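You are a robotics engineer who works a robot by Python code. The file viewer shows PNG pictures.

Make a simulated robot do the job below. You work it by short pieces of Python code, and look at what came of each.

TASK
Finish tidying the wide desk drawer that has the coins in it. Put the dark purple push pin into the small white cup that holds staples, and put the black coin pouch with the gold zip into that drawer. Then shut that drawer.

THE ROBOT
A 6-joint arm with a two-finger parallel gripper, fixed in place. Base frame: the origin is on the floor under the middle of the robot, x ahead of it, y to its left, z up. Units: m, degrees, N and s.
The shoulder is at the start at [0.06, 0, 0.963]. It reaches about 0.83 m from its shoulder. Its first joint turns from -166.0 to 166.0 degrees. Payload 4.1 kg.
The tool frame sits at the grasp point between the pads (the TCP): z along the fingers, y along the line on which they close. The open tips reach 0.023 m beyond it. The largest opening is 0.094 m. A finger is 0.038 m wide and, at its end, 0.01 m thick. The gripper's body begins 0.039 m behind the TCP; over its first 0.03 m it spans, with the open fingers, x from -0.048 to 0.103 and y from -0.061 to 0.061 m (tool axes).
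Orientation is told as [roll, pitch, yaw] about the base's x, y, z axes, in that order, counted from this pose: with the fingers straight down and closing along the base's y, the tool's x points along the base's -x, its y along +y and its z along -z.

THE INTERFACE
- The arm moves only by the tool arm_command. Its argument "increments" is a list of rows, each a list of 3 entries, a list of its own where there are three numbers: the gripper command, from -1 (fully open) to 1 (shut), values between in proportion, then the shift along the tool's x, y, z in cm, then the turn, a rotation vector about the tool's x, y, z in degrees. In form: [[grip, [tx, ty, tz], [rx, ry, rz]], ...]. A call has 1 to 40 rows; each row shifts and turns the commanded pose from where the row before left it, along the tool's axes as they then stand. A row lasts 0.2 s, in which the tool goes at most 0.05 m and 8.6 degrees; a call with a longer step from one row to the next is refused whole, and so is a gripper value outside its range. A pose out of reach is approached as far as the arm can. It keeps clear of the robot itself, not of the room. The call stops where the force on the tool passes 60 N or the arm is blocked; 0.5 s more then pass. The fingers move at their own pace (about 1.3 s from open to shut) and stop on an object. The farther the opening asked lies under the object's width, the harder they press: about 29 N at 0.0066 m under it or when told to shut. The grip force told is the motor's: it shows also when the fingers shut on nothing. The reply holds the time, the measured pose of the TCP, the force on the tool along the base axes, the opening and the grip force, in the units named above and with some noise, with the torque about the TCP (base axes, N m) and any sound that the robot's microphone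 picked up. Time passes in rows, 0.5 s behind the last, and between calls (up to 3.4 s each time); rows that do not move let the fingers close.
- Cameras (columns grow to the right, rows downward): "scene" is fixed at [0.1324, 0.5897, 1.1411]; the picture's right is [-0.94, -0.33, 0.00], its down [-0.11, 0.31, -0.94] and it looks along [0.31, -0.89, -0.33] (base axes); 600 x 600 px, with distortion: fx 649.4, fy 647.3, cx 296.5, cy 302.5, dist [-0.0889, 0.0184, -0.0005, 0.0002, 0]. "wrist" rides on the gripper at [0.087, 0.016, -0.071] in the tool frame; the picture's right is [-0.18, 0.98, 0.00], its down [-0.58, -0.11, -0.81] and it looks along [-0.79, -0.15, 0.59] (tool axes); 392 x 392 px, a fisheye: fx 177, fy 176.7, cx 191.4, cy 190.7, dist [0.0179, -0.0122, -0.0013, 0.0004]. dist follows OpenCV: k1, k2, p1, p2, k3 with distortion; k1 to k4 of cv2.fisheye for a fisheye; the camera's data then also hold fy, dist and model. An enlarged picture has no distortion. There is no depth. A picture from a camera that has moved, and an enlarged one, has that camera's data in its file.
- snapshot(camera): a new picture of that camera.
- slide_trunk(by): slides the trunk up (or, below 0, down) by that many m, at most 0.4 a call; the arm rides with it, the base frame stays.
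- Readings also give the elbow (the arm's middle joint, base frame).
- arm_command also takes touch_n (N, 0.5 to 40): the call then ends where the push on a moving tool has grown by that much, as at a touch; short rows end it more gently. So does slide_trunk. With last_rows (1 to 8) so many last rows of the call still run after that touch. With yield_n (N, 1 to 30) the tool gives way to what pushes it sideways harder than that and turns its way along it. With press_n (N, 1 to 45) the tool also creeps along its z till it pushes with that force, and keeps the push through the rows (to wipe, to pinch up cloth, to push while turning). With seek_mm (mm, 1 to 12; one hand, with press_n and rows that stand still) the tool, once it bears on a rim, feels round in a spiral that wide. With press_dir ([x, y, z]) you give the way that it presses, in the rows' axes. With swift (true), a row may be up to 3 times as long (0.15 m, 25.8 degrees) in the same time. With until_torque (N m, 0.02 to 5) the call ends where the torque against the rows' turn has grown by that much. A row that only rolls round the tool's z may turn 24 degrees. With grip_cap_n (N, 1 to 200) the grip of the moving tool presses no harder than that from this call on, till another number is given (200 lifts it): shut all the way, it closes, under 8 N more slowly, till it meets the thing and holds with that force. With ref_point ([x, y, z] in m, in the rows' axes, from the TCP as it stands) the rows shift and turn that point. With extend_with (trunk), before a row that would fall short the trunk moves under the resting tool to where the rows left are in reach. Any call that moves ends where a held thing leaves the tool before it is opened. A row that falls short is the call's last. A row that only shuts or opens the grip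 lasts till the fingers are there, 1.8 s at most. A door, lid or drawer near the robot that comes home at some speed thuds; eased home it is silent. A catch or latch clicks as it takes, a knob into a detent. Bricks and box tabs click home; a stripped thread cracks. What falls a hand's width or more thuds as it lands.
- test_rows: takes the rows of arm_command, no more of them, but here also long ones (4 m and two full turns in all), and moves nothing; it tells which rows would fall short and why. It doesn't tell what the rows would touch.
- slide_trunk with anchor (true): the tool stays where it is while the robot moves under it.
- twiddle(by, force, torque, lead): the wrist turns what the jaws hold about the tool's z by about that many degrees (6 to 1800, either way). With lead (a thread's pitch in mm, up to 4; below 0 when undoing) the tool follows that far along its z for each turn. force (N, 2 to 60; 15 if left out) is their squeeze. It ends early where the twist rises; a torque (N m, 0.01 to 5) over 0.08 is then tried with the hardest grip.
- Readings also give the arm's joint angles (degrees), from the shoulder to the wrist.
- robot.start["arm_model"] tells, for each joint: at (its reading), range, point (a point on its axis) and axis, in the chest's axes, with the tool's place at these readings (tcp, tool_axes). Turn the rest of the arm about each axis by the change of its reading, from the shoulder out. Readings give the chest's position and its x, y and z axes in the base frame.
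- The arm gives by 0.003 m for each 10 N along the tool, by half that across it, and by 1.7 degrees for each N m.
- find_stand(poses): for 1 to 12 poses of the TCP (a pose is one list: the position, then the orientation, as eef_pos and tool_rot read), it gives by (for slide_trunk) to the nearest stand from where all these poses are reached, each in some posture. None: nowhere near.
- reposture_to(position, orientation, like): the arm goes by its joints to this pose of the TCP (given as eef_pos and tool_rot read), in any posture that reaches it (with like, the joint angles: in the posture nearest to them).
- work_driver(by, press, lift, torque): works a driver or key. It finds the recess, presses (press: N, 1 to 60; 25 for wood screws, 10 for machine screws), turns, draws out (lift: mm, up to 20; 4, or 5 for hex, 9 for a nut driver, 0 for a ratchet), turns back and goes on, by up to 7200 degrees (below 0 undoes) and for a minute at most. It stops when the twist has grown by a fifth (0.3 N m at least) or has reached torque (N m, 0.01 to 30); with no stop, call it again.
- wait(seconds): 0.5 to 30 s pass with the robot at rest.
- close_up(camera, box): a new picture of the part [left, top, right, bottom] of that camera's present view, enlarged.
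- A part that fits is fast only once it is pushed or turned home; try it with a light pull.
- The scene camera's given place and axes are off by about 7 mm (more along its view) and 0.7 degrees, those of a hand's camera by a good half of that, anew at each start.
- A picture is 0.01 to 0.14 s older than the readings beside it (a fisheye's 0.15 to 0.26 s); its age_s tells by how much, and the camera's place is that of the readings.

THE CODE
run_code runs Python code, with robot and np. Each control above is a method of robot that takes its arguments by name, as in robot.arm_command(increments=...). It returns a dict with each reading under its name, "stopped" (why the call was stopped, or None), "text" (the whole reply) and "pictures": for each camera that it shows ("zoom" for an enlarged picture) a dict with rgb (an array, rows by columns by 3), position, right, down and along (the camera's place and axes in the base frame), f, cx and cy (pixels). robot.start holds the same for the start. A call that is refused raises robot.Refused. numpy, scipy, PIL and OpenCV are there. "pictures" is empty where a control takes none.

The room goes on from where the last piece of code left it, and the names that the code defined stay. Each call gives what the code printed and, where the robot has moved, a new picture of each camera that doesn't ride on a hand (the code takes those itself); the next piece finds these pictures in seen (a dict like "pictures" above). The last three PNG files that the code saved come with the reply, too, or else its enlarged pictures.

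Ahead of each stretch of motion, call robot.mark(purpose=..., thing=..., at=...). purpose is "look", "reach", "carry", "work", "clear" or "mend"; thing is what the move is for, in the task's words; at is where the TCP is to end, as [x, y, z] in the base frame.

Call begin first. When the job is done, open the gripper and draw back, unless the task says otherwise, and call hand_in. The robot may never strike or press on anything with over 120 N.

Request:
begin()

```text
The code runs in /workdir/runs/start0.
time: 0.0
eef_pos: [0.339, 0.0379, 1.0987]
tool_rot: [0.1, 0.0, -0.1]
ft_force: [0.6, 0.2, -0.7]
ft_torque: [-0.05, 0.0, 0.03]
width: 0.0941
grasp_force: 0.1
joint angles: [-7.9, -17.2, 0.0, 112.7, 0.0, 84.5, 7.9]
elbow: [0.0025, -0.0098, 1.27]
trunk travel left (down, up): [-0.393, 0.197]
chest position: [-0.0001, -0.0005, 0.9631]
chest axes: [[1.0, 0.0002, 0.0], [-0.0002, 1.0, -0.0001], [0.0, 0.0001, 1.0]]
at 0 s; pictures: scene
```

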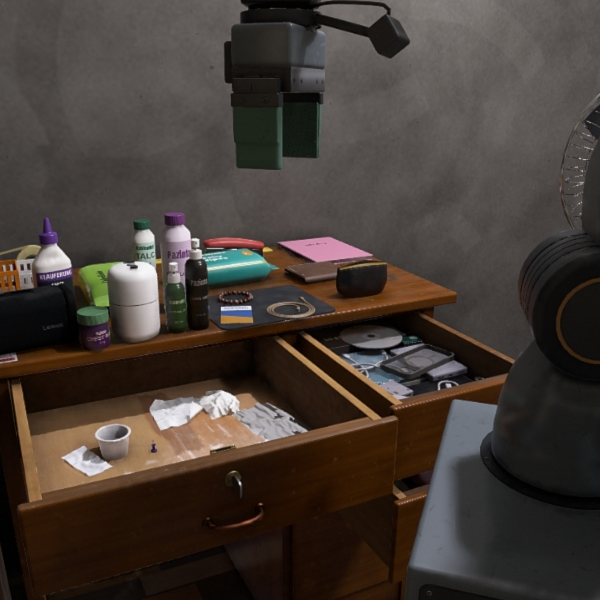

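```python
from PIL import Image
import cv2
print(robot.start.keys())
print(robot.start['arm_model'])
s=robot.snapshot(camera='wrist')
p=s['pictures']['wrist']
print({k:v for k,v in p.items() if k!='rgb'})
print({k:v for k,v in robot.start['pictures']['scene'].items() if k!='rgb'})
W0=p
Image.fromarray(p['rgb']).resize((980,980),Image.LANCZOS).save('w0.png')
z1=robot.close_up(camera='scene',box=[40,340,340,540])['pictures']['zoom']
z2=robot.close_up(camera='scene',box=[300,220,420,340])['pictures']['zoom']
print({k:v for k,v in z1.items() if k!='rgb'}, z1['rgb'].shape)
Image.fromarray(z1['rgb']).save('z1.png');Image.fromarray(z2['rgb']).save('z2.png')
```

```text
dict_keys(['stopped', 'text', 'time', 'eef_pos', 'tool_rot', 'ft_force', 'ft_torque', 'width', 'grasp_force', 'joint angles', 'elbow', 'trunk travel left (down, up)', 'chest position', 'chest axes', 'pictures', 'arm_model'])
{'at': [-7.95, -17.16, 0.0, 112.65, 0.0, 84.5, 7.93], 'range': [[-164.0, 164.0], [-84.0, 118.0], [0.0, 0.0], [2.0, 147.0], [-164.0, 164.0], [-115.0, 115.0], [-172.0, 172.0]], 'point': [[0.06, 0.0, -0.1608], [0.06, -0.0001, 0.0001], [0.0327, -0.0039, 0.0895], [0.0031, -0.008, 0.309], [0.1128, 0.0073, 0.3348], [0.3386, 0.0388, 0.3128], [0.3386, 0.0388, 0.2428]], 'axis': [[0.0, 0.0001, -1.0], [-0.1382, 0.9904, 0.0001], [0.0, 0.0, 0.0], [-0.1382, 0.9904, 0.0001], [0.9858, 0.1376, -0.0958], [-0.1382, 0.9904, 0.0], [0.0, 0.0, -1.0]], 'slides': [False, False, False, False, False, False, False], 'tcp': [0.3386, 0.0388, 0.1358], 'tool_axes': [[-1.0, -0.0003, 0.0], [-0.0003, 1.0, 0.0], [0.0, 0.0, -1.0]]}
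{'position': array([0.2505, 0.0559, 1.1702]), 'right': array([0.1834, 0.9831, 0.0011]), 'down': array([ 0.5809, -0.1093,  0.8067]), 'along': array([ 0.7931, -0.1472, -0.591 ]), 'f': 177.0, 'cx': 191.4, 'cy': 190.7, 'fy': 176.7, 'dist': array([ 0.0179, -0.0122, -0.0013,  0.0004]), 'model': 'fisheye', 'age_s': 0.195}
{'position': array([0.1324, 0.5897, 1.1411]), 'right': array([-0.9448, -0.3276,  0.    ]), 'down': array([-0.1086,  0.3132, -0.9435]), 'along': array([ 0.309 , -0.8914, -0.3315]), 'f': 649.4, 'cx': 296.5, 'cy': 302.5, 'fy': 647.3, 'dist': array([-0.0889,  0.0184, -0.0005,  0.0002,  0.    ]), 'model': 'radial', 'age_s': 0.106}
{'position': array([0.1324, 0.5897, 1.1411]), 'right': array([-0.9448, -0.3276,  0.    ]), 'down': array([-0.1086,  0.3132, -0.9435]), 'along': array([ 0.309 , -0.8914, -0.3315]), 'f': 1267.6, 'cx': 514.0, 'cy': 24.3, 'age_s': 0.106} (600, 600, 3)
at 0 s; pictures: w0.png, z1.png, z2.png
```

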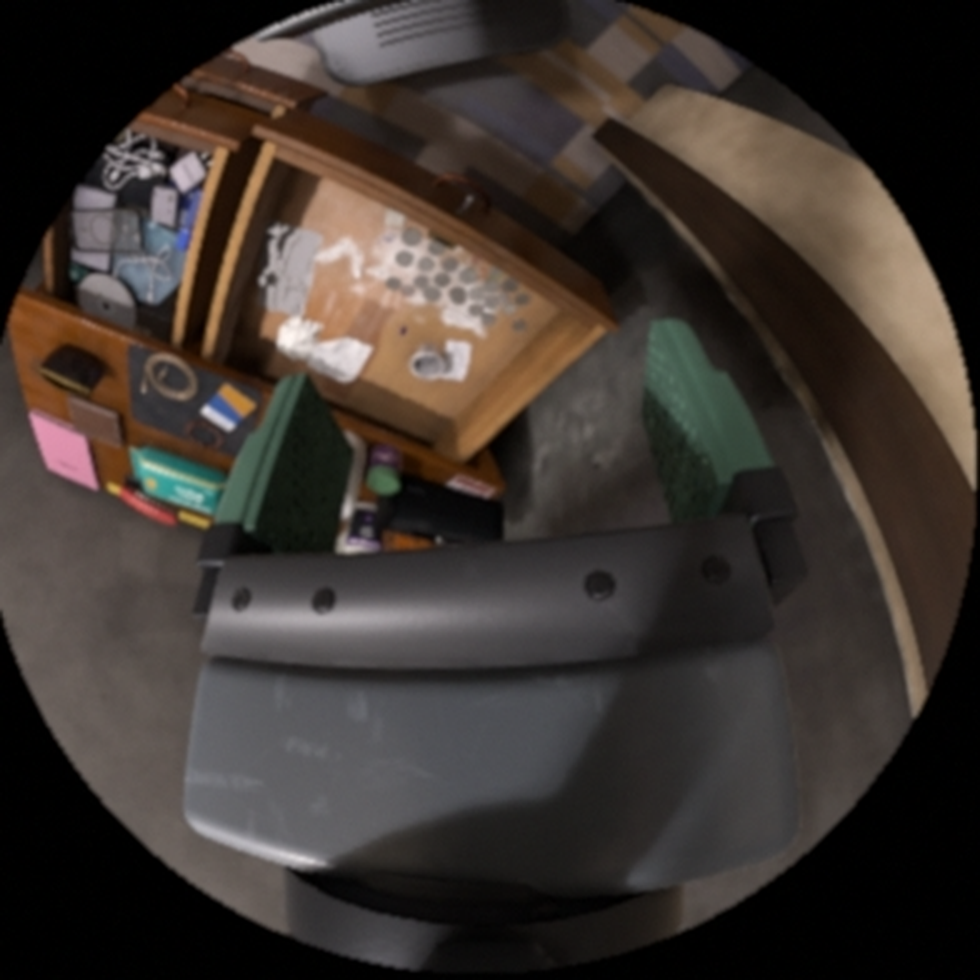

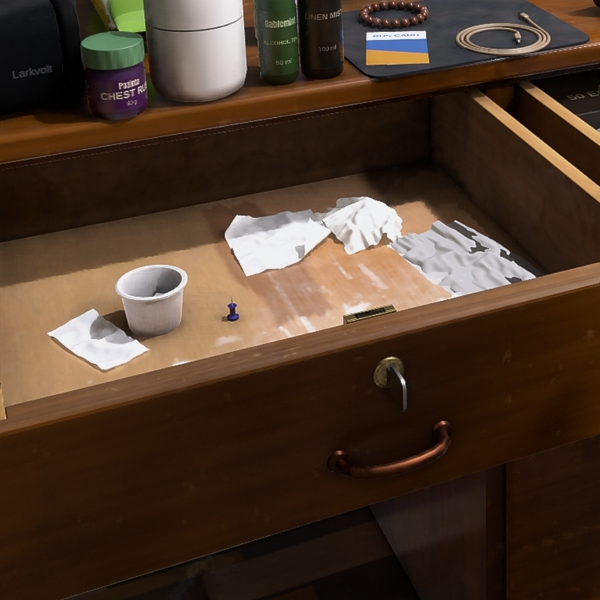

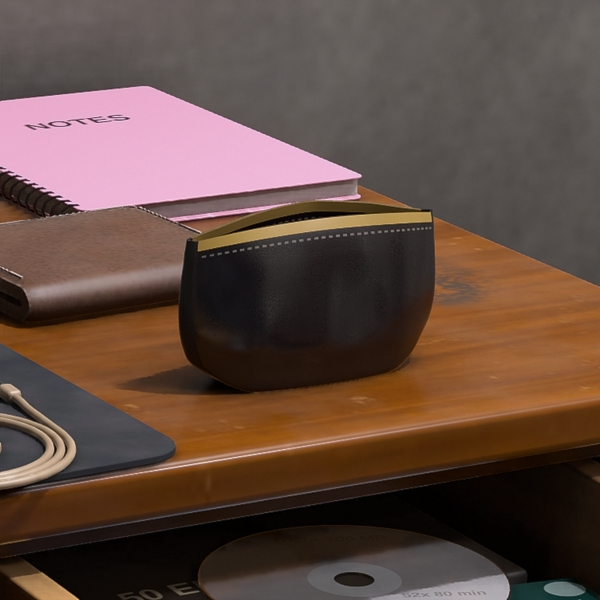

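```python
def ray(p,u,v):
    f=p['f']; fy=p.get('fy',f)
    K=np.array([[f,0,p['cx']],[0,fy,p['cy']],[0,0,1.]])
    pt=np.array([[[u,v]]],float)
    m=p.get('model')
    if m=='fisheye':
        xd=(u-p['cx'])/f; yd=(v-p['cy'])/fy; td=np.hypot(xd,yd); k=p['dist']; t=td
        for i in range(20): t=td/(1+k[0]*t**2+k[1]*t**4+k[2]*t**6+k[3]*t**8)
        c=np.array([np.sin(t)*xd/td,np.sin(t)*yd/td,np.cos(t)])
    elif m=='radial':
        x,y=cv2.undistortPoints(pt,K,np.array(p['dist']))[0,0]; c=np.array([x,y,1])
    else: c=np.array([(u-p['cx'])/f,(v-p['cy'])/fy,1])
    d=c[0]*np.array(p['right'])+c[1]*np.array(p['down'])+c[2]*np.array(p['along'])
    return np.array(p['position']),d/np.linalg.norm(d)
def proj(p,X):
    d=np.array(X,float)-p['position']; c=np.array([d@p['right'],d@p['down'],d@p['along']])
    f=p['f']; fy=p.get('fy',f); m=p.get('model')
    if m=='fisheye':
        r=np.hypot(c[0],c[1]); t=np.arctan2(r,c[2]);k=p['dist']; td=t*(1+k[0]*t**2+k[1]*t**4+k[2]*t**6+k[3]*t**8)
        x,y=td*c[0]/r,td*c[1]/r
    else:
        x,y=c[0]/c[2],c[1]/c[2]
        if m=='radial':
            k=p['dist'];r2=x*x+y*y;s=1+k[0]*r2+k[1]*r2*r2
            x,y=x*s+2*k[2]*x*y+k[3]*(r2+2*x*x),y*s+k[2]*(r2+2*y*y)+2*k[3]*x*y
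    return np.array([f*x+p['cx'],fy*y+p['cy']])
def tri(*rs):
    A=np.zeros((3,3));b=np.zeros(3)
    for o,d in rs:
        M=np.eye(3)-np.outer(d,d);A+=M;b+=M@o
    X=np.linalg.solve(A,b)
    return X,[np.linalg.norm(np.cross(X-o,d)) for o,d in rs]
def onz(r,z):
    o,d=r; return o+d*(z-o[2])/d[2]
def zoom(cam,box,name=None):
    z=robot.close_up(camera=cam,box=[int(b) for b in box])['pictures']['zoom']
    if name: Image.fromarray(z['rgb']).save(name+'.png')
    return z
np.set_printoptions(precision=4,suppress=True)
S0=robot.start['pictures']['scene']
a1=zoom('scene',[85,400,185,500],'a1')
a2=zoom('wrist',[130,85,220,175],'a2')
a3=zoom('wrist',[0,110,80,190],'a3')
for a in (a1,a2,a3): print({k:v for k,v in a.items() if k!='rgb'}, a['rgb'].shape)
```

```text
{'position': array([0.1324, 0.5897, 1.1411]), 'right': array([-0.9448, -0.3276,  0.    ]), 'down': array([-0.1086,  0.3132, -0.9435]), 'along': array([ 0.309 , -0.8914, -0.3315]), 'f': 3765.7, 'cx': 1249.4, 'cy': -570.4, 'age_s': 0.106} (600, 600, 3)
{'position': array([0.2505, 0.0559, 1.1702]), 'right': array([0.1834, 0.9831, 0.0011]), 'down': array([ 0.5809, -0.1093,  0.8067]), 'along': array([ 0.7931, -0.1472, -0.591 ]), 'f': 631.0, 'cx': 267.5, 'cy': 448.0, 'age_s': 0.195} (392, 392, 3)
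{'position': array([0.2505, 0.0559, 1.1702]), 'right': array([0.1834, 0.9831, 0.0011]), 'down': array([ 0.5809, -0.1093,  0.8067]), 'along': array([ 0.7931, -0.1472, -0.591 ]), 'f': 183.2, 'cx': 392.7, 'cy': 392.7, 'age_s': 0.195} (392, 392, 3)
at 0 s; pictures: a1.png, a2.png, a3.png
```

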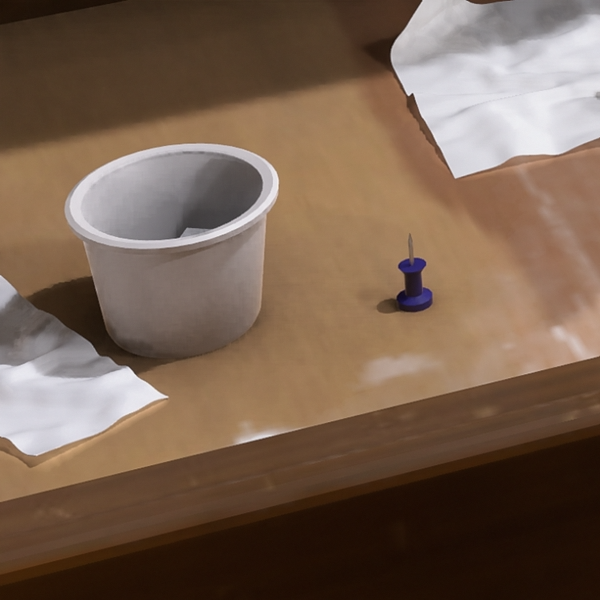

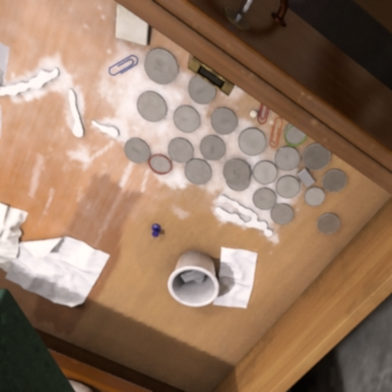

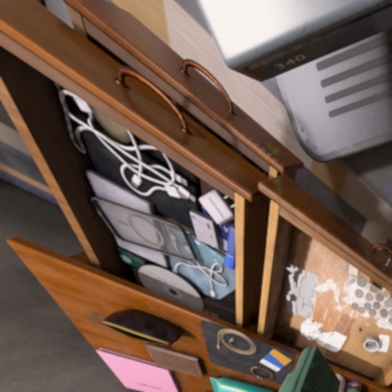

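```python
print('pin',tri(ray(a1,414,299),ray(a2,156.5,228)))
print('cup rim',tri(ray(a1,172,194),ray(a2,193,286)))
print('paper corner',tri(ray(a1,456,178),ray(a2,109,255)))
print('paper2 corner',tri(ray(a1,167,398),ray(a2,221,247)))
def big(z,name,s=2.5):
    im=Image.fromarray(z['rgb']); im.resize((int(im.width*s),int(im.height*s)),Image.BICUBIC).save(name+'.png')
b1=zoom('wrist',[70,35,260,195]); big(b1,'b1')
b2=zoom('scene',[0,300,420,600]); big(b2,'b2',1.6)
b3=zoom('wrist',[10,125,55,170]); big(b3,'b3')
for a in (b1,b2,b3): print({k:v for k,v in a.items() if k!='rgb'}, a['rgb'].shape)
```

```text
pin (array([ 0.6041, -0.1231,  0.6167]), [np.float64(0.00047939736189728135), np.float64(0.00047939736189728363)])
cup rim (array([ 0.6539, -0.0968,  0.6522]), [np.float64(0.0003838684206039489), np.float64(0.00038386842060406817)])
paper corner (array([ 0.6282, -0.1839,  0.6131]), [np.float64(0.0006878087337339438), np.float64(0.0006878087337336818)])
paper2 corner (array([ 0.6376, -0.0647,  0.6171]), [np.float64(0.0005824873776825262), np.float64(0.0005824873776825739)])
{'position': array([0.2505, 0.0559, 1.1702]), 'right': array([0.1834, 0.9831, 0.0011]), 'down': array([ 0.5809, -0.1093,  0.8067]), 'along': array([ 0.7931, -0.1472, -0.591 ]), 'f': 215.0, 'cx': 268.9, 'cy': 365.6, 'age_s': 0.195} (392, 392, 3)
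{'position': array([0.1324, 0.5897, 1.1411]), 'right': array([-0.9448, -0.3276,  0.    ]), 'down': array([-0.1086,  0.3132, -0.9435]), 'along': array([ 0.309 , -0.8914, -0.3315]), 'f': 897.4, 'cx': 425.5, 'cy': 163.5, 'age_s': 0.106} (600, 600, 3)
{'position': array([0.2505, 0.0559, 1.1702]), 'right': array([0.1834, 0.9831, 0.0011]), 'down': array([ 0.5809, -0.1093,  0.8067]), 'along': array([ 0.7931, -0.1472, -0.591 ]), 'f': 476.7, 'cx': 853.1, 'cy': 385.7, 'age_s': 0.195} (392, 392, 3)
at 0 s; pictures: b1.png, b2.png, b3.png
```

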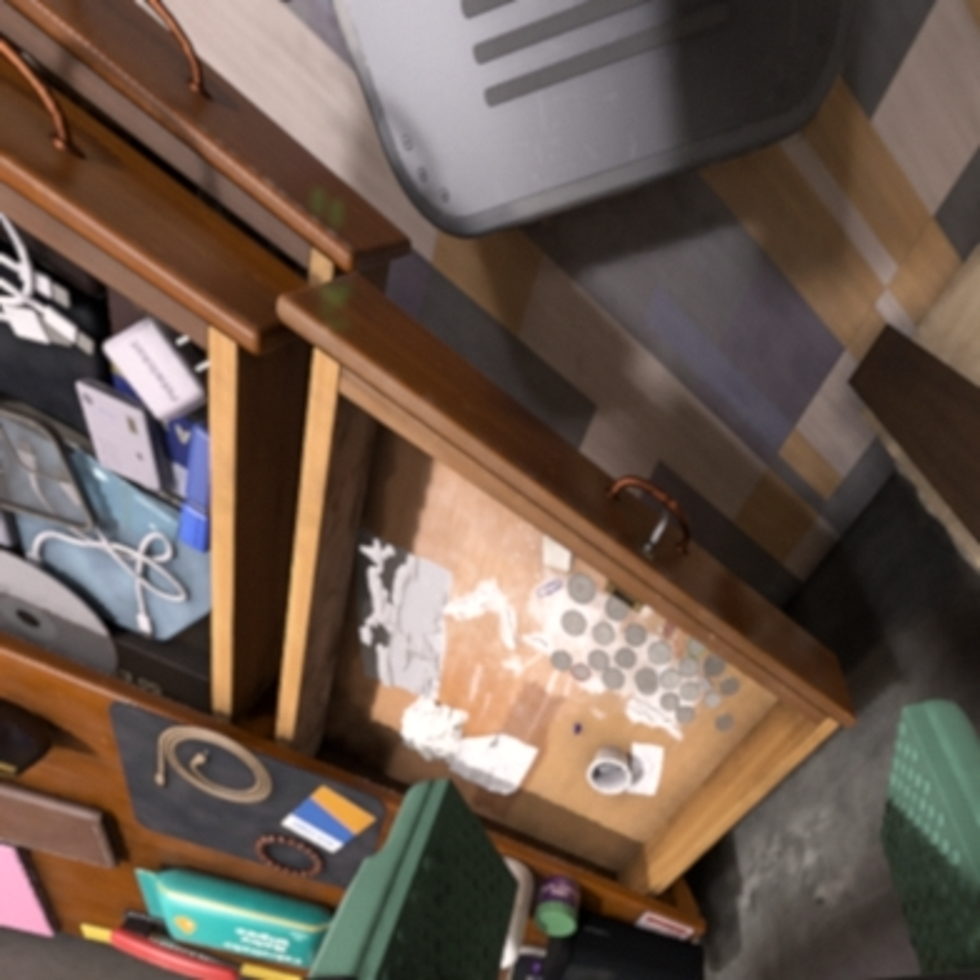

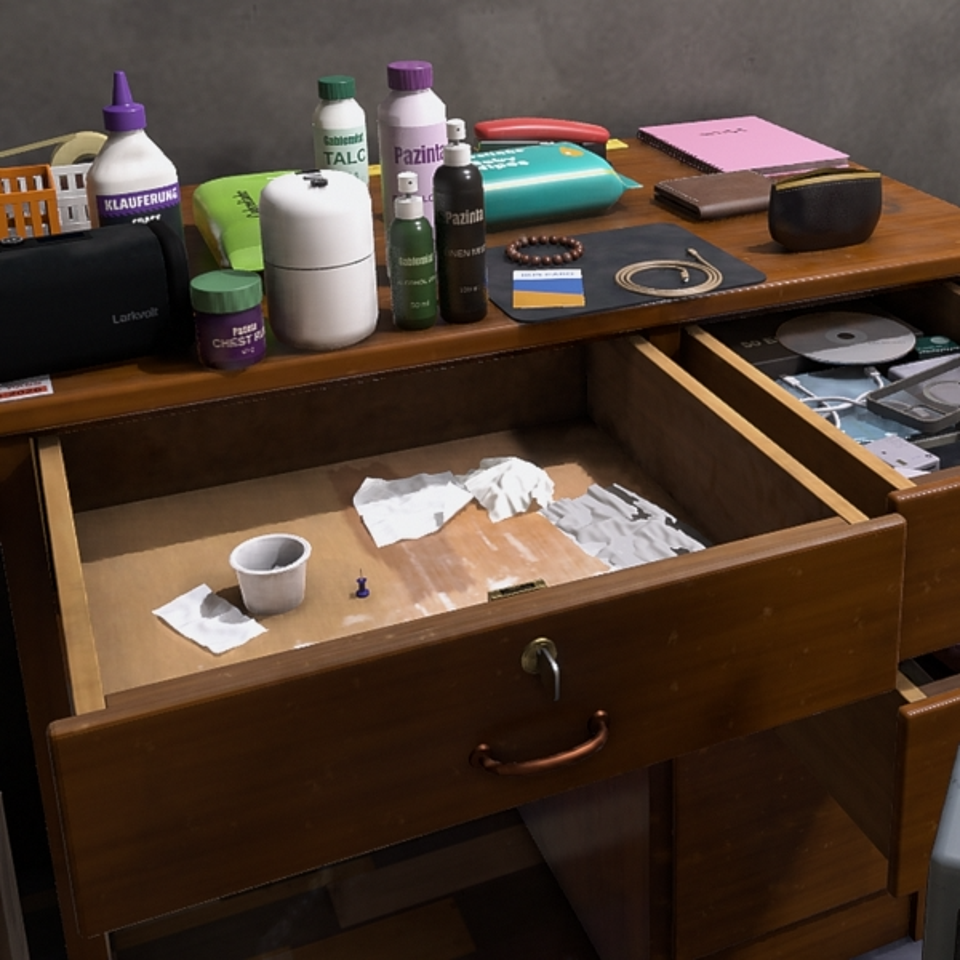

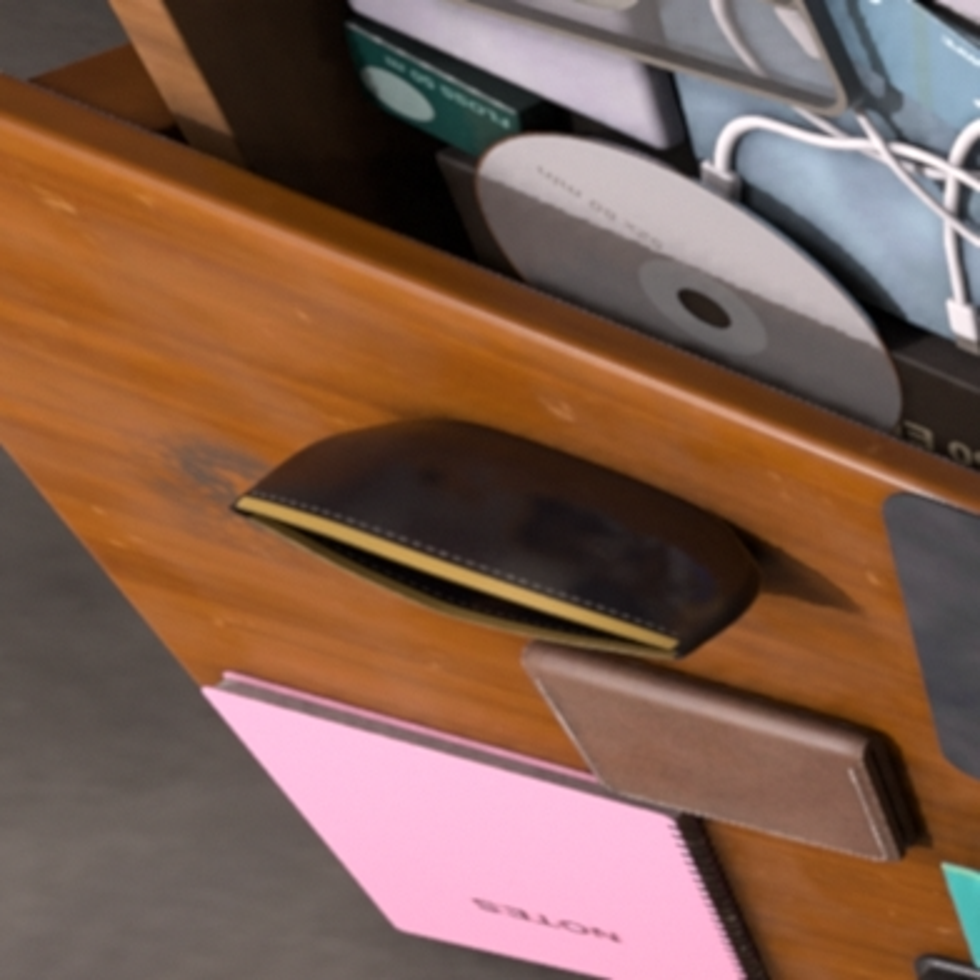

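```python
def R1(u,v): return ray(b1,(u+.5)/2.5-.5,(v+.5)/2.5-.5)
def R2(u,v): return ray(b2,(u+.5)/1.6-.5,(v+.5)/1.6-.5)
def R3(u,v): return ray(b3,(u+.5)/2.5-.5,(v+.5)/2.5-.5)
print('pouch end R',tri(ray(z2,431,210),R3(236,507)))
print('pouch end L',tri(ray(z2,190,240),R3(679,657)))
print('notebook corner',tri(ray(z2,361,176),R3(202,689)))
print('card corner',tri(R2(585,306),R1(325,785)), tri(R2(513,308),R1(377,819)))
print('side R front',tri(R2(859,520),R1(326,355)))
print('side L front',tri(R2(91,711),R1(826,719)))
print('front corner R',tri(R2(902,517),R1(280,300)))
print('front corner L',tri(R2(50,730),R1(853,720)))
print('key',tri(R2(540,655),R1(650,552)), tri(R2(553,665),R1(665,518)))
print('handle ends',tri(R2(600,718),R1(612,494)), tri(R2(480,755),R1(685,548)))
def topview(p,z,x0,x1,y0,y1,res=0.001):
    xs=np.arange(x1,x0,-res); ys=np.arange(y1,y0,-res)
    X,Y=np.meshgrid(xs,ys,indexing='ij')
    d=np.stack([X,Y,np.full_like(X,z)],-1)-p['position']
    c=np.stack([d@p['right'],d@p['down'],d@p['along']],-1)
    f=p['f']; fy=p.get('fy',f); m=p.get('model')
    if m=='fisheye':
        r=np.hypot(c[...,0],c[...,1]); t=np.arctan2(r,c[...,2]);k=p['dist']; td=t*(1+k[0]*t**2+k[1]*t**4+k[2]*t**6+k[3]*t**8)
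        x,y=td*c[...,0]/r,td*c[...,1]/r
    else:
        x,y=c[...,0]/c[...,2],c[...,1]/c[...,2]
        if m=='radial':
            k=p['dist'];r2=x*x+y*y;s=1+k[0]*r2+k[1]*r2*r2
            x,y=x*s+2*k[2]*x*y+k[3]*(r2+2*x*x),y*s+k[2]*(r2+2*y*y)+2*k[3]*x*y
    return cv2.remap(p['rgb'],(f*x+p['cx']).astype('f4'),(fy*y+p['cy']).astype('f4'),cv2.INTER_CUBIC)
c1=zoom('wrist',[85,55,235,190]); big(c1,'c1')
Image.fromarray(topview(c1,0.613,0.2,0.9,-0.5,0.2,0.0007)).save('top.png')
c2=zoom('scene',[180,430,290,540],'c2')
```

```text
pouch end R (array([ 0.3696, -0.6489,  0.7889]), [np.float64(0.0018252723519448623), np.float64(0.0018252723519448072)])
pouch end L (array([ 0.4494, -0.5693,  0.7906]), [np.float64(0.00017063175172382268), np.float64(0.00017063175172367853)])
notebook corner (array([ 0.4586, -0.9243,  0.7245]), [np.float64(0.0015558257676010255), np.float64(0.0015558257676009345)])
card corner (array([ 0.5372, -0.3518,  0.7466]), [np.float64(0.0008523212745614238), np.float64(0.0008523212745613864)]) (array([ 0.5869, -0.3282,  0.7477]), [np.float64(0.0014544663658588599), np.float64(0.0014544663658588434)])
side R front (array([ 0.2758, -0.1556,  0.7152]), [np.float64(0.0032570177484078687), np.float64(0.0032570177484078306)])
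side L front (array([0.5779, 0.145 , 0.7172]), [np.float64(0.0023222722181821887), np.float64(0.002322272218182247)])
front corner R (array([ 0.2521, -0.1651,  0.7167]), [np.float64(0.0032720455009507482), np.float64(0.003272045500950658)])
front corner L (array([0.5793, 0.1689, 0.7234]), [np.float64(0.0023614942204717554), np.float64(0.0023614942204716236)])
key (array([0.4133, 0.0076, 0.6974]), [np.float64(0.0008767341771612104), np.float64(0.0008767341771611754)]) (array([0.3946, 0.0246, 0.7056]), [np.float64(0.002473698242855374), np.float64(0.002473698242855313)])
handle ends (array([ 0.3885, -0.0182,  0.6449]), [np.float64(0.0015455437607500724), np.float64(0.0015455437607500427)]) (array([0.4358, 0.0329, 0.6464]), [np.float64(0.0013368639623513741), np.float64(0.0013368639623511788)])
at 0 s; pictures: c1.png, top.png, c2.png
```

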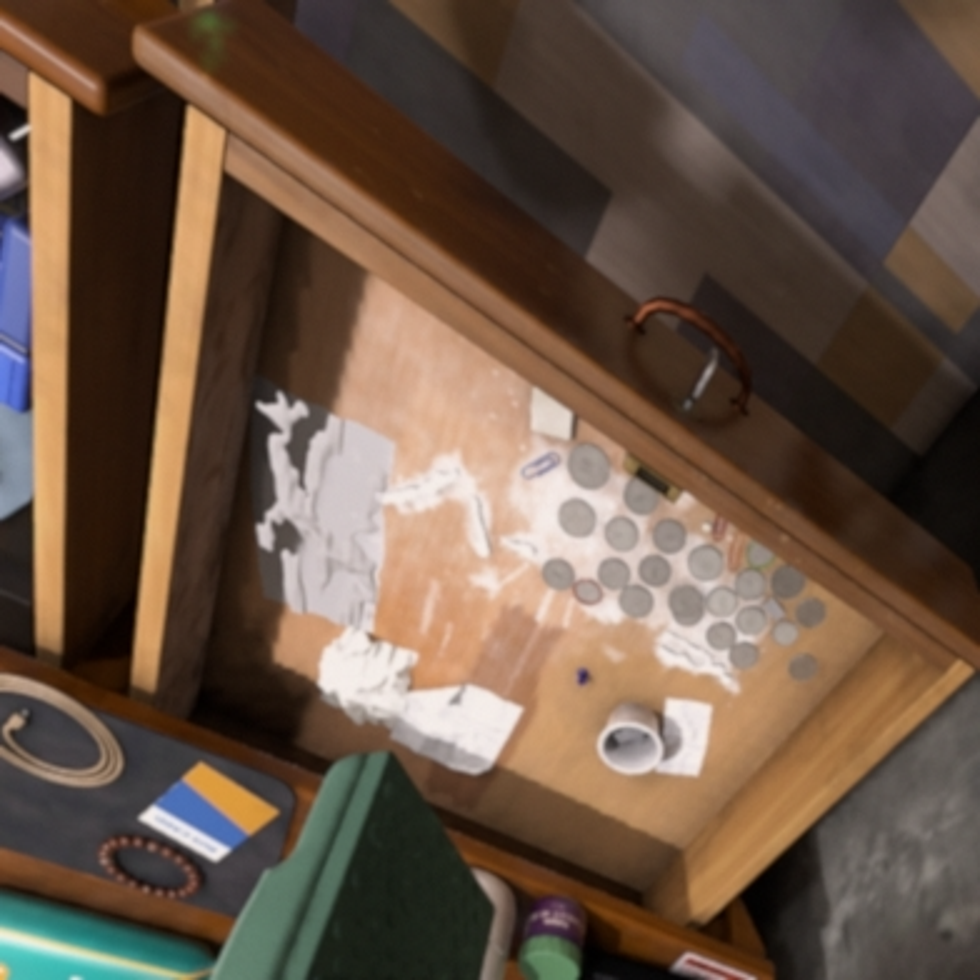

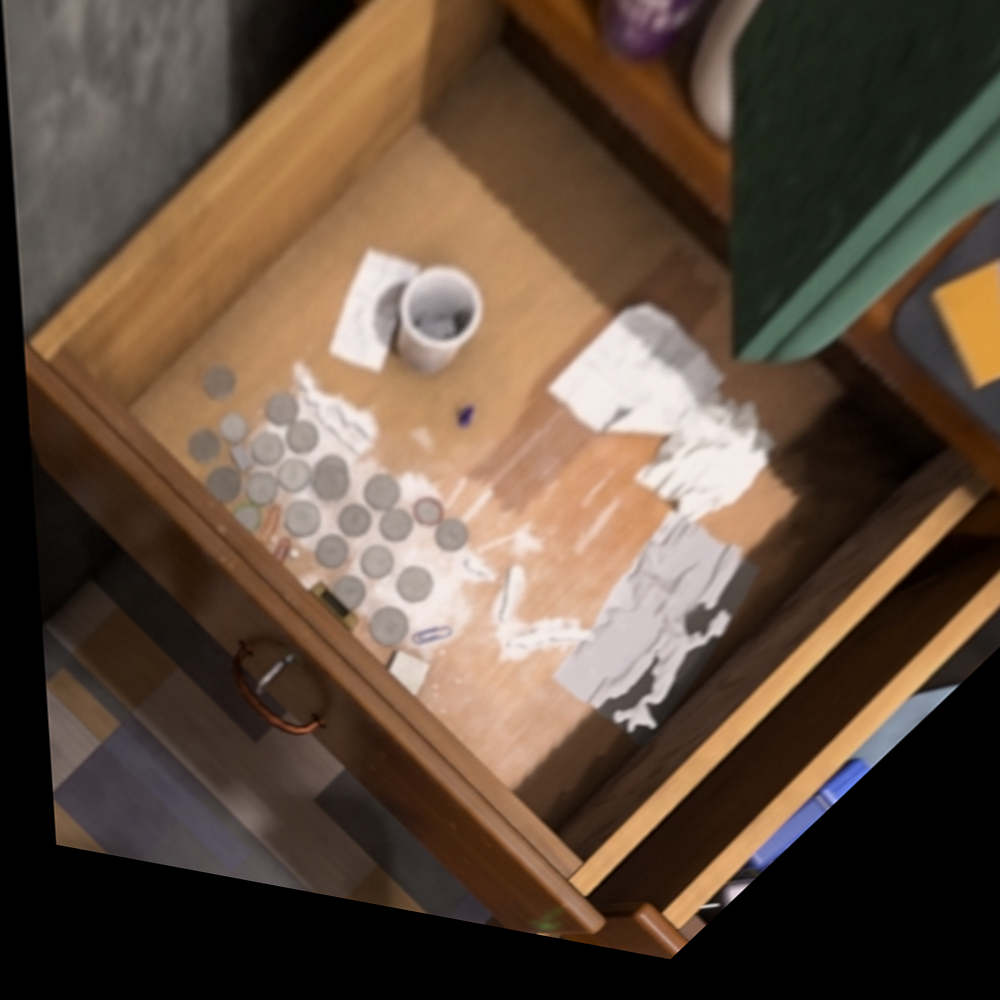

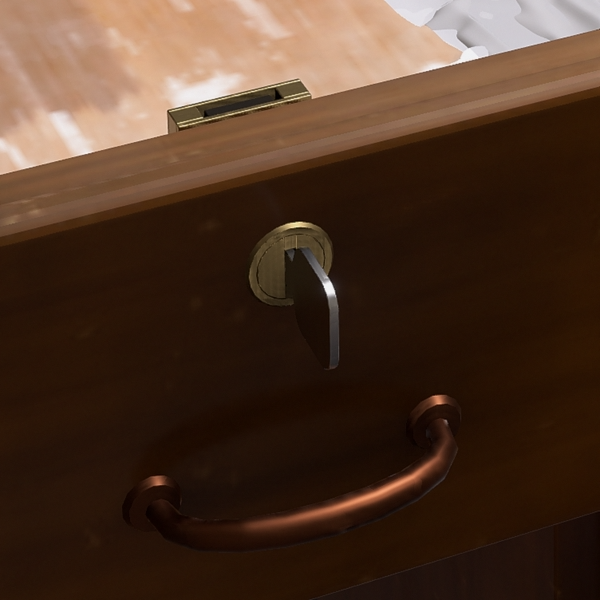

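```python
g1=zoom('scene',[210,0,420,190],'g1')
g2=zoom('scene',[0,280,200,480],'g2')
g3=zoom('scene',[200,260,470,450],'g3')
for a in (g1,g2,g3): print({k:v for k,v in a.items() if k in('f','cx','cy')}, a['rgb'].shape)
```

```text
{'f': 1815.8, 'cx': 246.9, 'cy': 882.9} (600, 600, 3)
{'f': 1876.8, 'cx': 879.2, 'cy': 68.8} (600, 600, 3)
{'f': 1429.2, 'cx': 213.7, 'cy': 182.5} (600, 600, 3)
at 0 s; pictures: g1.png, g2.png, g3.png
```

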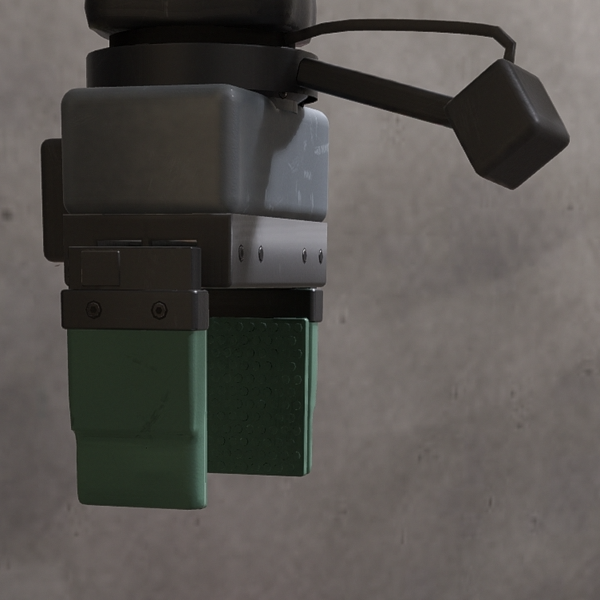

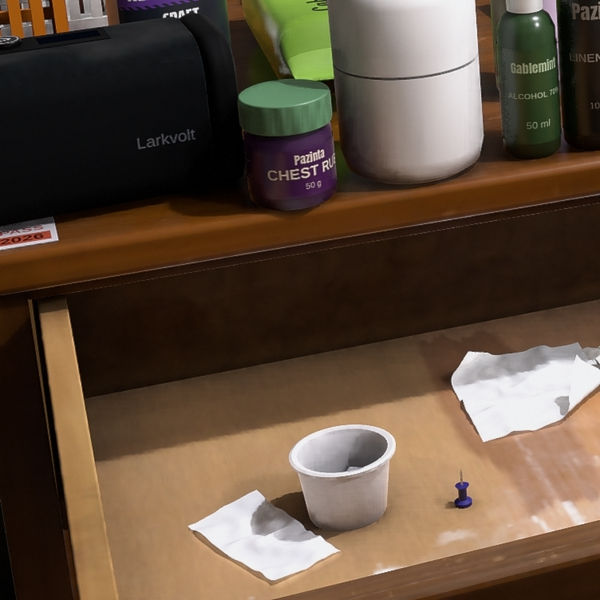

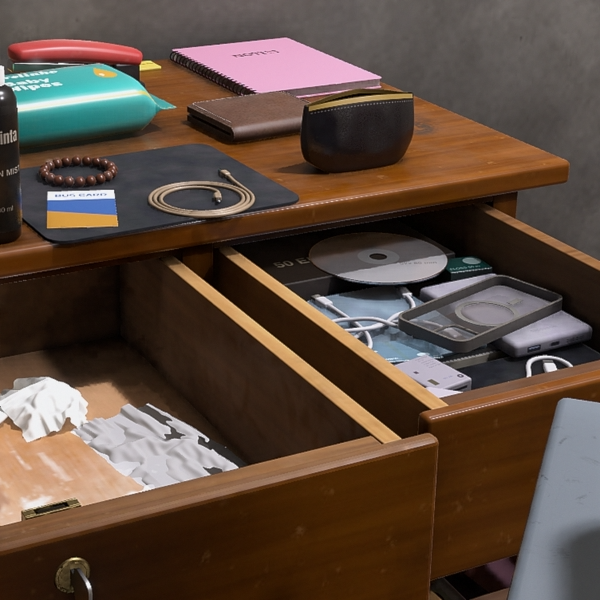

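```python
from scipy.spatial.transform import Rotation as Rot, Slerp
R0=np.diag([-1.,1,-1])
def Rm(rpy): return Rot.from_euler('xyz',rpy,degrees=True).as_matrix()@R0
def rpy(R): return Rot.from_matrix(R@R0.T).as_euler('xyz',degrees=True)
n=np.array([1,-1,0])/2**.5; t=np.array([1,1,0])/2**.5; ez=np.array([0,0,1.])
def ab(X): return np.array([X@n,X@t,X[2]])
def AB(a,b,z): return a*n+b*t+z*ez
st=robot.start
P=np.array(st['eef_pos']);Rt=Rm(st['tool_rot'])
for q in [(.019,.057,.023),(-.019,.057,.023),(.019,.047,.023),(.019,-.047,.023),(.019,-.057,.023),(.022,.047,-.039),(.022,-.047,-.039),(.087,.016,-.071)]:
    print(q,proj(g1,P+Rt@q),(proj(W0,P+Rt@q)+.5)*2.5-.5)
for z in (0.74,0.745):
    print('edge top',[ab(onz(r,z)) for r in (ray(g2,0,265),ray(g2,590,176),ray(g3,0,257),ray(g3,565,163))])
print('edge bottom',[ab(onz(r,.722)) for r in (ray(g2,0,294),ray(g2,590,195),ray(g3,0,277),ray(g3,568,181))])
def C1(u,v): return ray(c1,(u+.5)/2.5-.5,(v+.5)/2.5-.5)
print('edge wrist',[ab(onz(r,.74)) for r in (C1(0,648),C1(300,765),C1(600,880),C1(750,948))])
print('jar',ab(tri(ray(g2,285,96),C1(550,962))[0]))
print('humid base front',ab(onz(ray(g2,415,184),.745)))
print('floor corners',[ab(onz(r,.613)) for r in (C1(885,635),C1(645,890),ray(g2,86,397),ray(g3,122,337))])
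print('pouch base', [ab(onz(r,.74)) for r in (ray(z2,245,390),ray(z2,405,366))])
print(ab(np.array([0.3696, -0.6489,  0.7889])),ab(np.array([0.4494, -0.5693,  0.7906])))
```

```text
(0.019, 0.057, 0.023) [193.6583 486.2854] [672.5264 326.4113]
(-0.019, 0.057, 0.023) [ 72.4749 480.9315] [657.892  422.4033]
(0.019, 0.047, 0.023) [205.8441 482.2856] [637.0003 328.8573]
(0.019, -0.047, 0.023) [303.0765 450.3701] [303.7784 378.7021]
(0.019, -0.057, 0.023) [311.8793 447.4807] [276.0532 385.0772]
(0.022, 0.047, -0.039) [214.3651 257.4521] [718.4224 532.4663]
(0.022, -0.047, -0.039) [313.9045 256.2095] [231.046  570.3537]
(0.087, 0.016, -0.071) [471.5805 135.7965] [155.3969 618.2259]
edge top [array([0.6297, 0.5337, 0.74  ]), array([0.6123, 0.2349, 0.74  ]), array([0.6234, 0.2264, 0.74  ]), array([ 0.6152, -0.2887,  0.74  ])]
edge top [array([0.6178, 0.5334, 0.745 ]), array([0.6006, 0.2383, 0.745 ]), array([0.6116, 0.2299, 0.745 ]), array([ 0.6035, -0.2787,  0.745 ])]
edge bottom [array([0.6355, 0.5361, 0.722 ]), array([0.6275, 0.231 , 0.722 ]), array([0.6282, 0.2257, 0.722 ]), array([ 0.6162, -0.2946,  0.722 ])]
edge wrist [array([0.6099, 0.0195, 0.74  ]), array([0.604 , 0.1853, 0.74  ]), array([0.5939, 0.4084, 0.74  ]), array([0.5999, 0.5607, 0.74  ])]
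jar [0.6285 0.39   0.8072]
humid base front [0.6312 0.3271 0.745 ]
floor corners [array([0.3572, 0.5146, 0.613 ]), array([0.7161, 0.5114, 0.613 ]), array([0.7202, 0.5039, 0.613 ]), array([0.7055, 0.0983, 0.613 ])]
pouch base [array([ 0.6832, -0.0891,  0.74  ]), array([ 0.6809, -0.1601,  0.74  ])]
[ 0.7202 -0.1975  0.7889] [ 0.7203 -0.0848  0.7906]
at 0 s; pictures: none, as the robot has not moved
```

```python
def gv(w): return float(np.clip(1-2*w/0.094,-1,1))
CUR={'p':np.array([0.3387,0.0383,1.0988]),'R':Rm([0,0,0]),'g':-1.0}
def plan(wps,g=None,vmax=0.04,wmax=7.0,ease=True,start=None,nmin=1,gspan=(0,1),smooth=0.04):
    """wps: list of (pos,R). A smooth path through them; rows relative to the commanded pose."""
    c=start or CUR
    ps=[c['p']]+[np.array(w[0],float) for w in wps]; Rs=[c['R']]+[w[1] for w in wps]
    L=[0]
    for i in range(1,len(ps)):
        ang=np.degrees(Rot.from_matrix(Rs[i-1].T@Rs[i]).magnitude())
        L.append(L[-1]+max(np.linalg.norm(ps[i]-ps[i-1])/vmax,ang/wmax,1e-6))
    L=np.array(L); sl=Slerp(L,Rot.from_matrix(np.array(Rs))); ps=np.array(ps)
    def lin(s): return np.array([np.interp(s,L,ps[:,k]) for k in range(3)])
    def pos(s):
        h=min(smooth/vmax,s,L[-1]-s)
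        return np.mean([lin(s+x*h) for x in np.linspace(-1,1,11)],0)
    N=max(nmin,int(np.ceil(L[-1]+(2 if ease else 0))))
    w=np.ones(N)
    if ease:
        for i in range(N): w[i]=min(1,(i+1)/3,(N-i)/3)
    ss=np.minimum(np.cumsum(w)/w.sum()*L[-1],L[-1])
    g0=c['g']; g=g0 if g is None else g
    rows=[];p=c['p'];R=c['R']
    for i,s in enumerate(ss):
        p2=pos(s);R2_=sl(s).as_matrix()
        f=np.clip(((i+1)/N-gspan[0])/(gspan[1]-gspan[0]),0,1)
        rows.append([float(g0+(g-g0)*f),(R.T@(p2-p)*100).tolist(),Rot.from_matrix(R.T@R2_).as_rotvec(degrees=True).tolist()])
        p,R=p2,R2_
    return rows,{'p':p,'R':R,'g':g}
def show(r):
    print('stopped',r['stopped'],'| t',r['time'],'pos',r['eef_pos'],'ab',ab(np.array(r['eef_pos'])),'rot',r['tool_rot'],'F',r['ft_force'],'T',r['ft_torque'],'w',r['width'],'gf',r['grasp_force'],'q',r['joint angles'],'chest',r['chest position'])
    for l in r['text'].split('\n'):
        if 'sound' in l.lower() or 'heard' in l.lower(): print(l)
def go(wps,g=None,kw={},**k):
    global LAST
    rows,end=plan(wps,g,**k)
    r=robot.arm_command(increments=rows,**kw); LAST=r
    if r['stopped']:
        CUR.update(p=np.array(r['eef_pos']),R=Rm(r['tool_rot']),g=end['g'])
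    else: CUR.update(end)
    show(r); print('cmd',CUR['p'],rpy(CUR['R']),len(rows),'rows')
    return r
Y45=Rm([0,0,45])
rows,e=plan([([0.56,-0.095,0.86],Rm([0,0,38])),([0.598,-0.120,0.755],Y45)],gv(0.04))
print(len(rows),robot.test_rows(increments=rows)['text'])
rows,e=plan([([0.598,-0.120,0.755],Y45),([0.598,-0.120,0.64],Y45),([0.65,-0.095,0.69],Y45)],gv(0.04))
print(len(rows),robot.test_rows(increments=rows)['text'])
for tilt in (0,10,15,20,25,30):
    R=Rot.from_rotvec(-t*np.radians(tilt)).as_matrix()@Y45
    print(tilt,R[:,2],robot.find_stand(poses=[[0.405,-0.595,0.785]+rpy(R).tolist()])['text'])
```

```text
14 every row is in reach
19 every row is in reach
0 [ 0.  0. -1.] by: None
10 [ 0.1228 -0.1228 -0.9848] by: None
15 [ 0.183  -0.183  -0.9659] by: None
20 [ 0.2418 -0.2418 -0.9397] by: None
25 [ 0.2988 -0.2988 -0.9063] by: 0.0
30 [ 0.3536 -0.3536 -0.866 ] by: 0.0
at 0 s; pictures: scene
```

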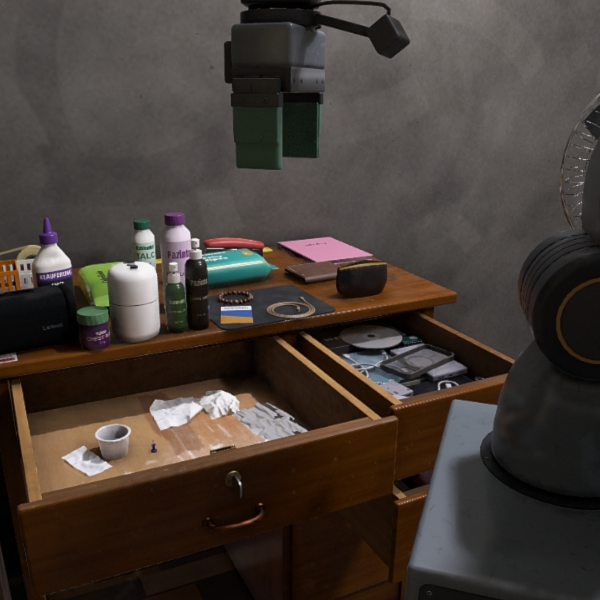

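```python
robot.mark(purpose='reach',thing='dark purple push pin',at=[0.598,-0.120,0.645])
r=go([([0.56,-0.095,0.86],Rm([0,0,38])),([0.596,-0.118,0.745],Y45)],gv(0.04))
W1=robot.snapshot(camera='wrist')['pictures']['wrist']; big(W1,'w1'); r1=r
u=proj(W1,[0.62,-0.11,0.63]); print(u)
d1=zoom('wrist',[u[0]-40,u[1]-40,u[0]+40,u[1]+40]); big(d1,'d1')
d2=zoom('scene',[70,330,220,480],'d2')
for a in (d1,d2): print({k:v for k,v in a.items() if k!='rgb'})
```

```text
stopped None | t 3.3 pos [0.5975, -0.1168, 0.7459] ab [0.5051 0.3399 0.7459] rot [0.0, -0.1, 44.9] F [-1.3, 0.4, -0.6] T [0.03, -0.02, -0.02] w 0.0399 gf 0.1 q [12.4, 53.7, 0.0, 77.8, 0.3, 48.4, -57.5] chest [-0.0001, -0.0006, 0.9631]
cmd [ 0.596 -0.118  0.745] [ 0.  0. 45.] 14 rows
[184.1507 118.8899]
{'position': array([ 0.5228, -0.166 ,  0.8177]), 'right': array([-0.5623,  0.8269,  0.0018]), 'down': array([0.4864, 0.3291, 0.8093]), 'along': array([ 0.6687,  0.4559, -0.5873]), 'f': 687.3, 'cx': 231.3, 'cy': 520.3, 'age_s': 0.216}
{'position': array([0.1324, 0.5897, 1.1411]), 'right': array([-0.9448, -0.3276,  0.    ]), 'down': array([-0.1086,  0.3132, -0.9435]), 'along': array([ 0.309 , -0.8914, -0.3315]), 'f': 2529.7, 'cx': 898.2, 'cy': -107.1, 'age_s': 0.127}
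at 3 s; pictures: scene, w1.png, d1.png, d2.png
```

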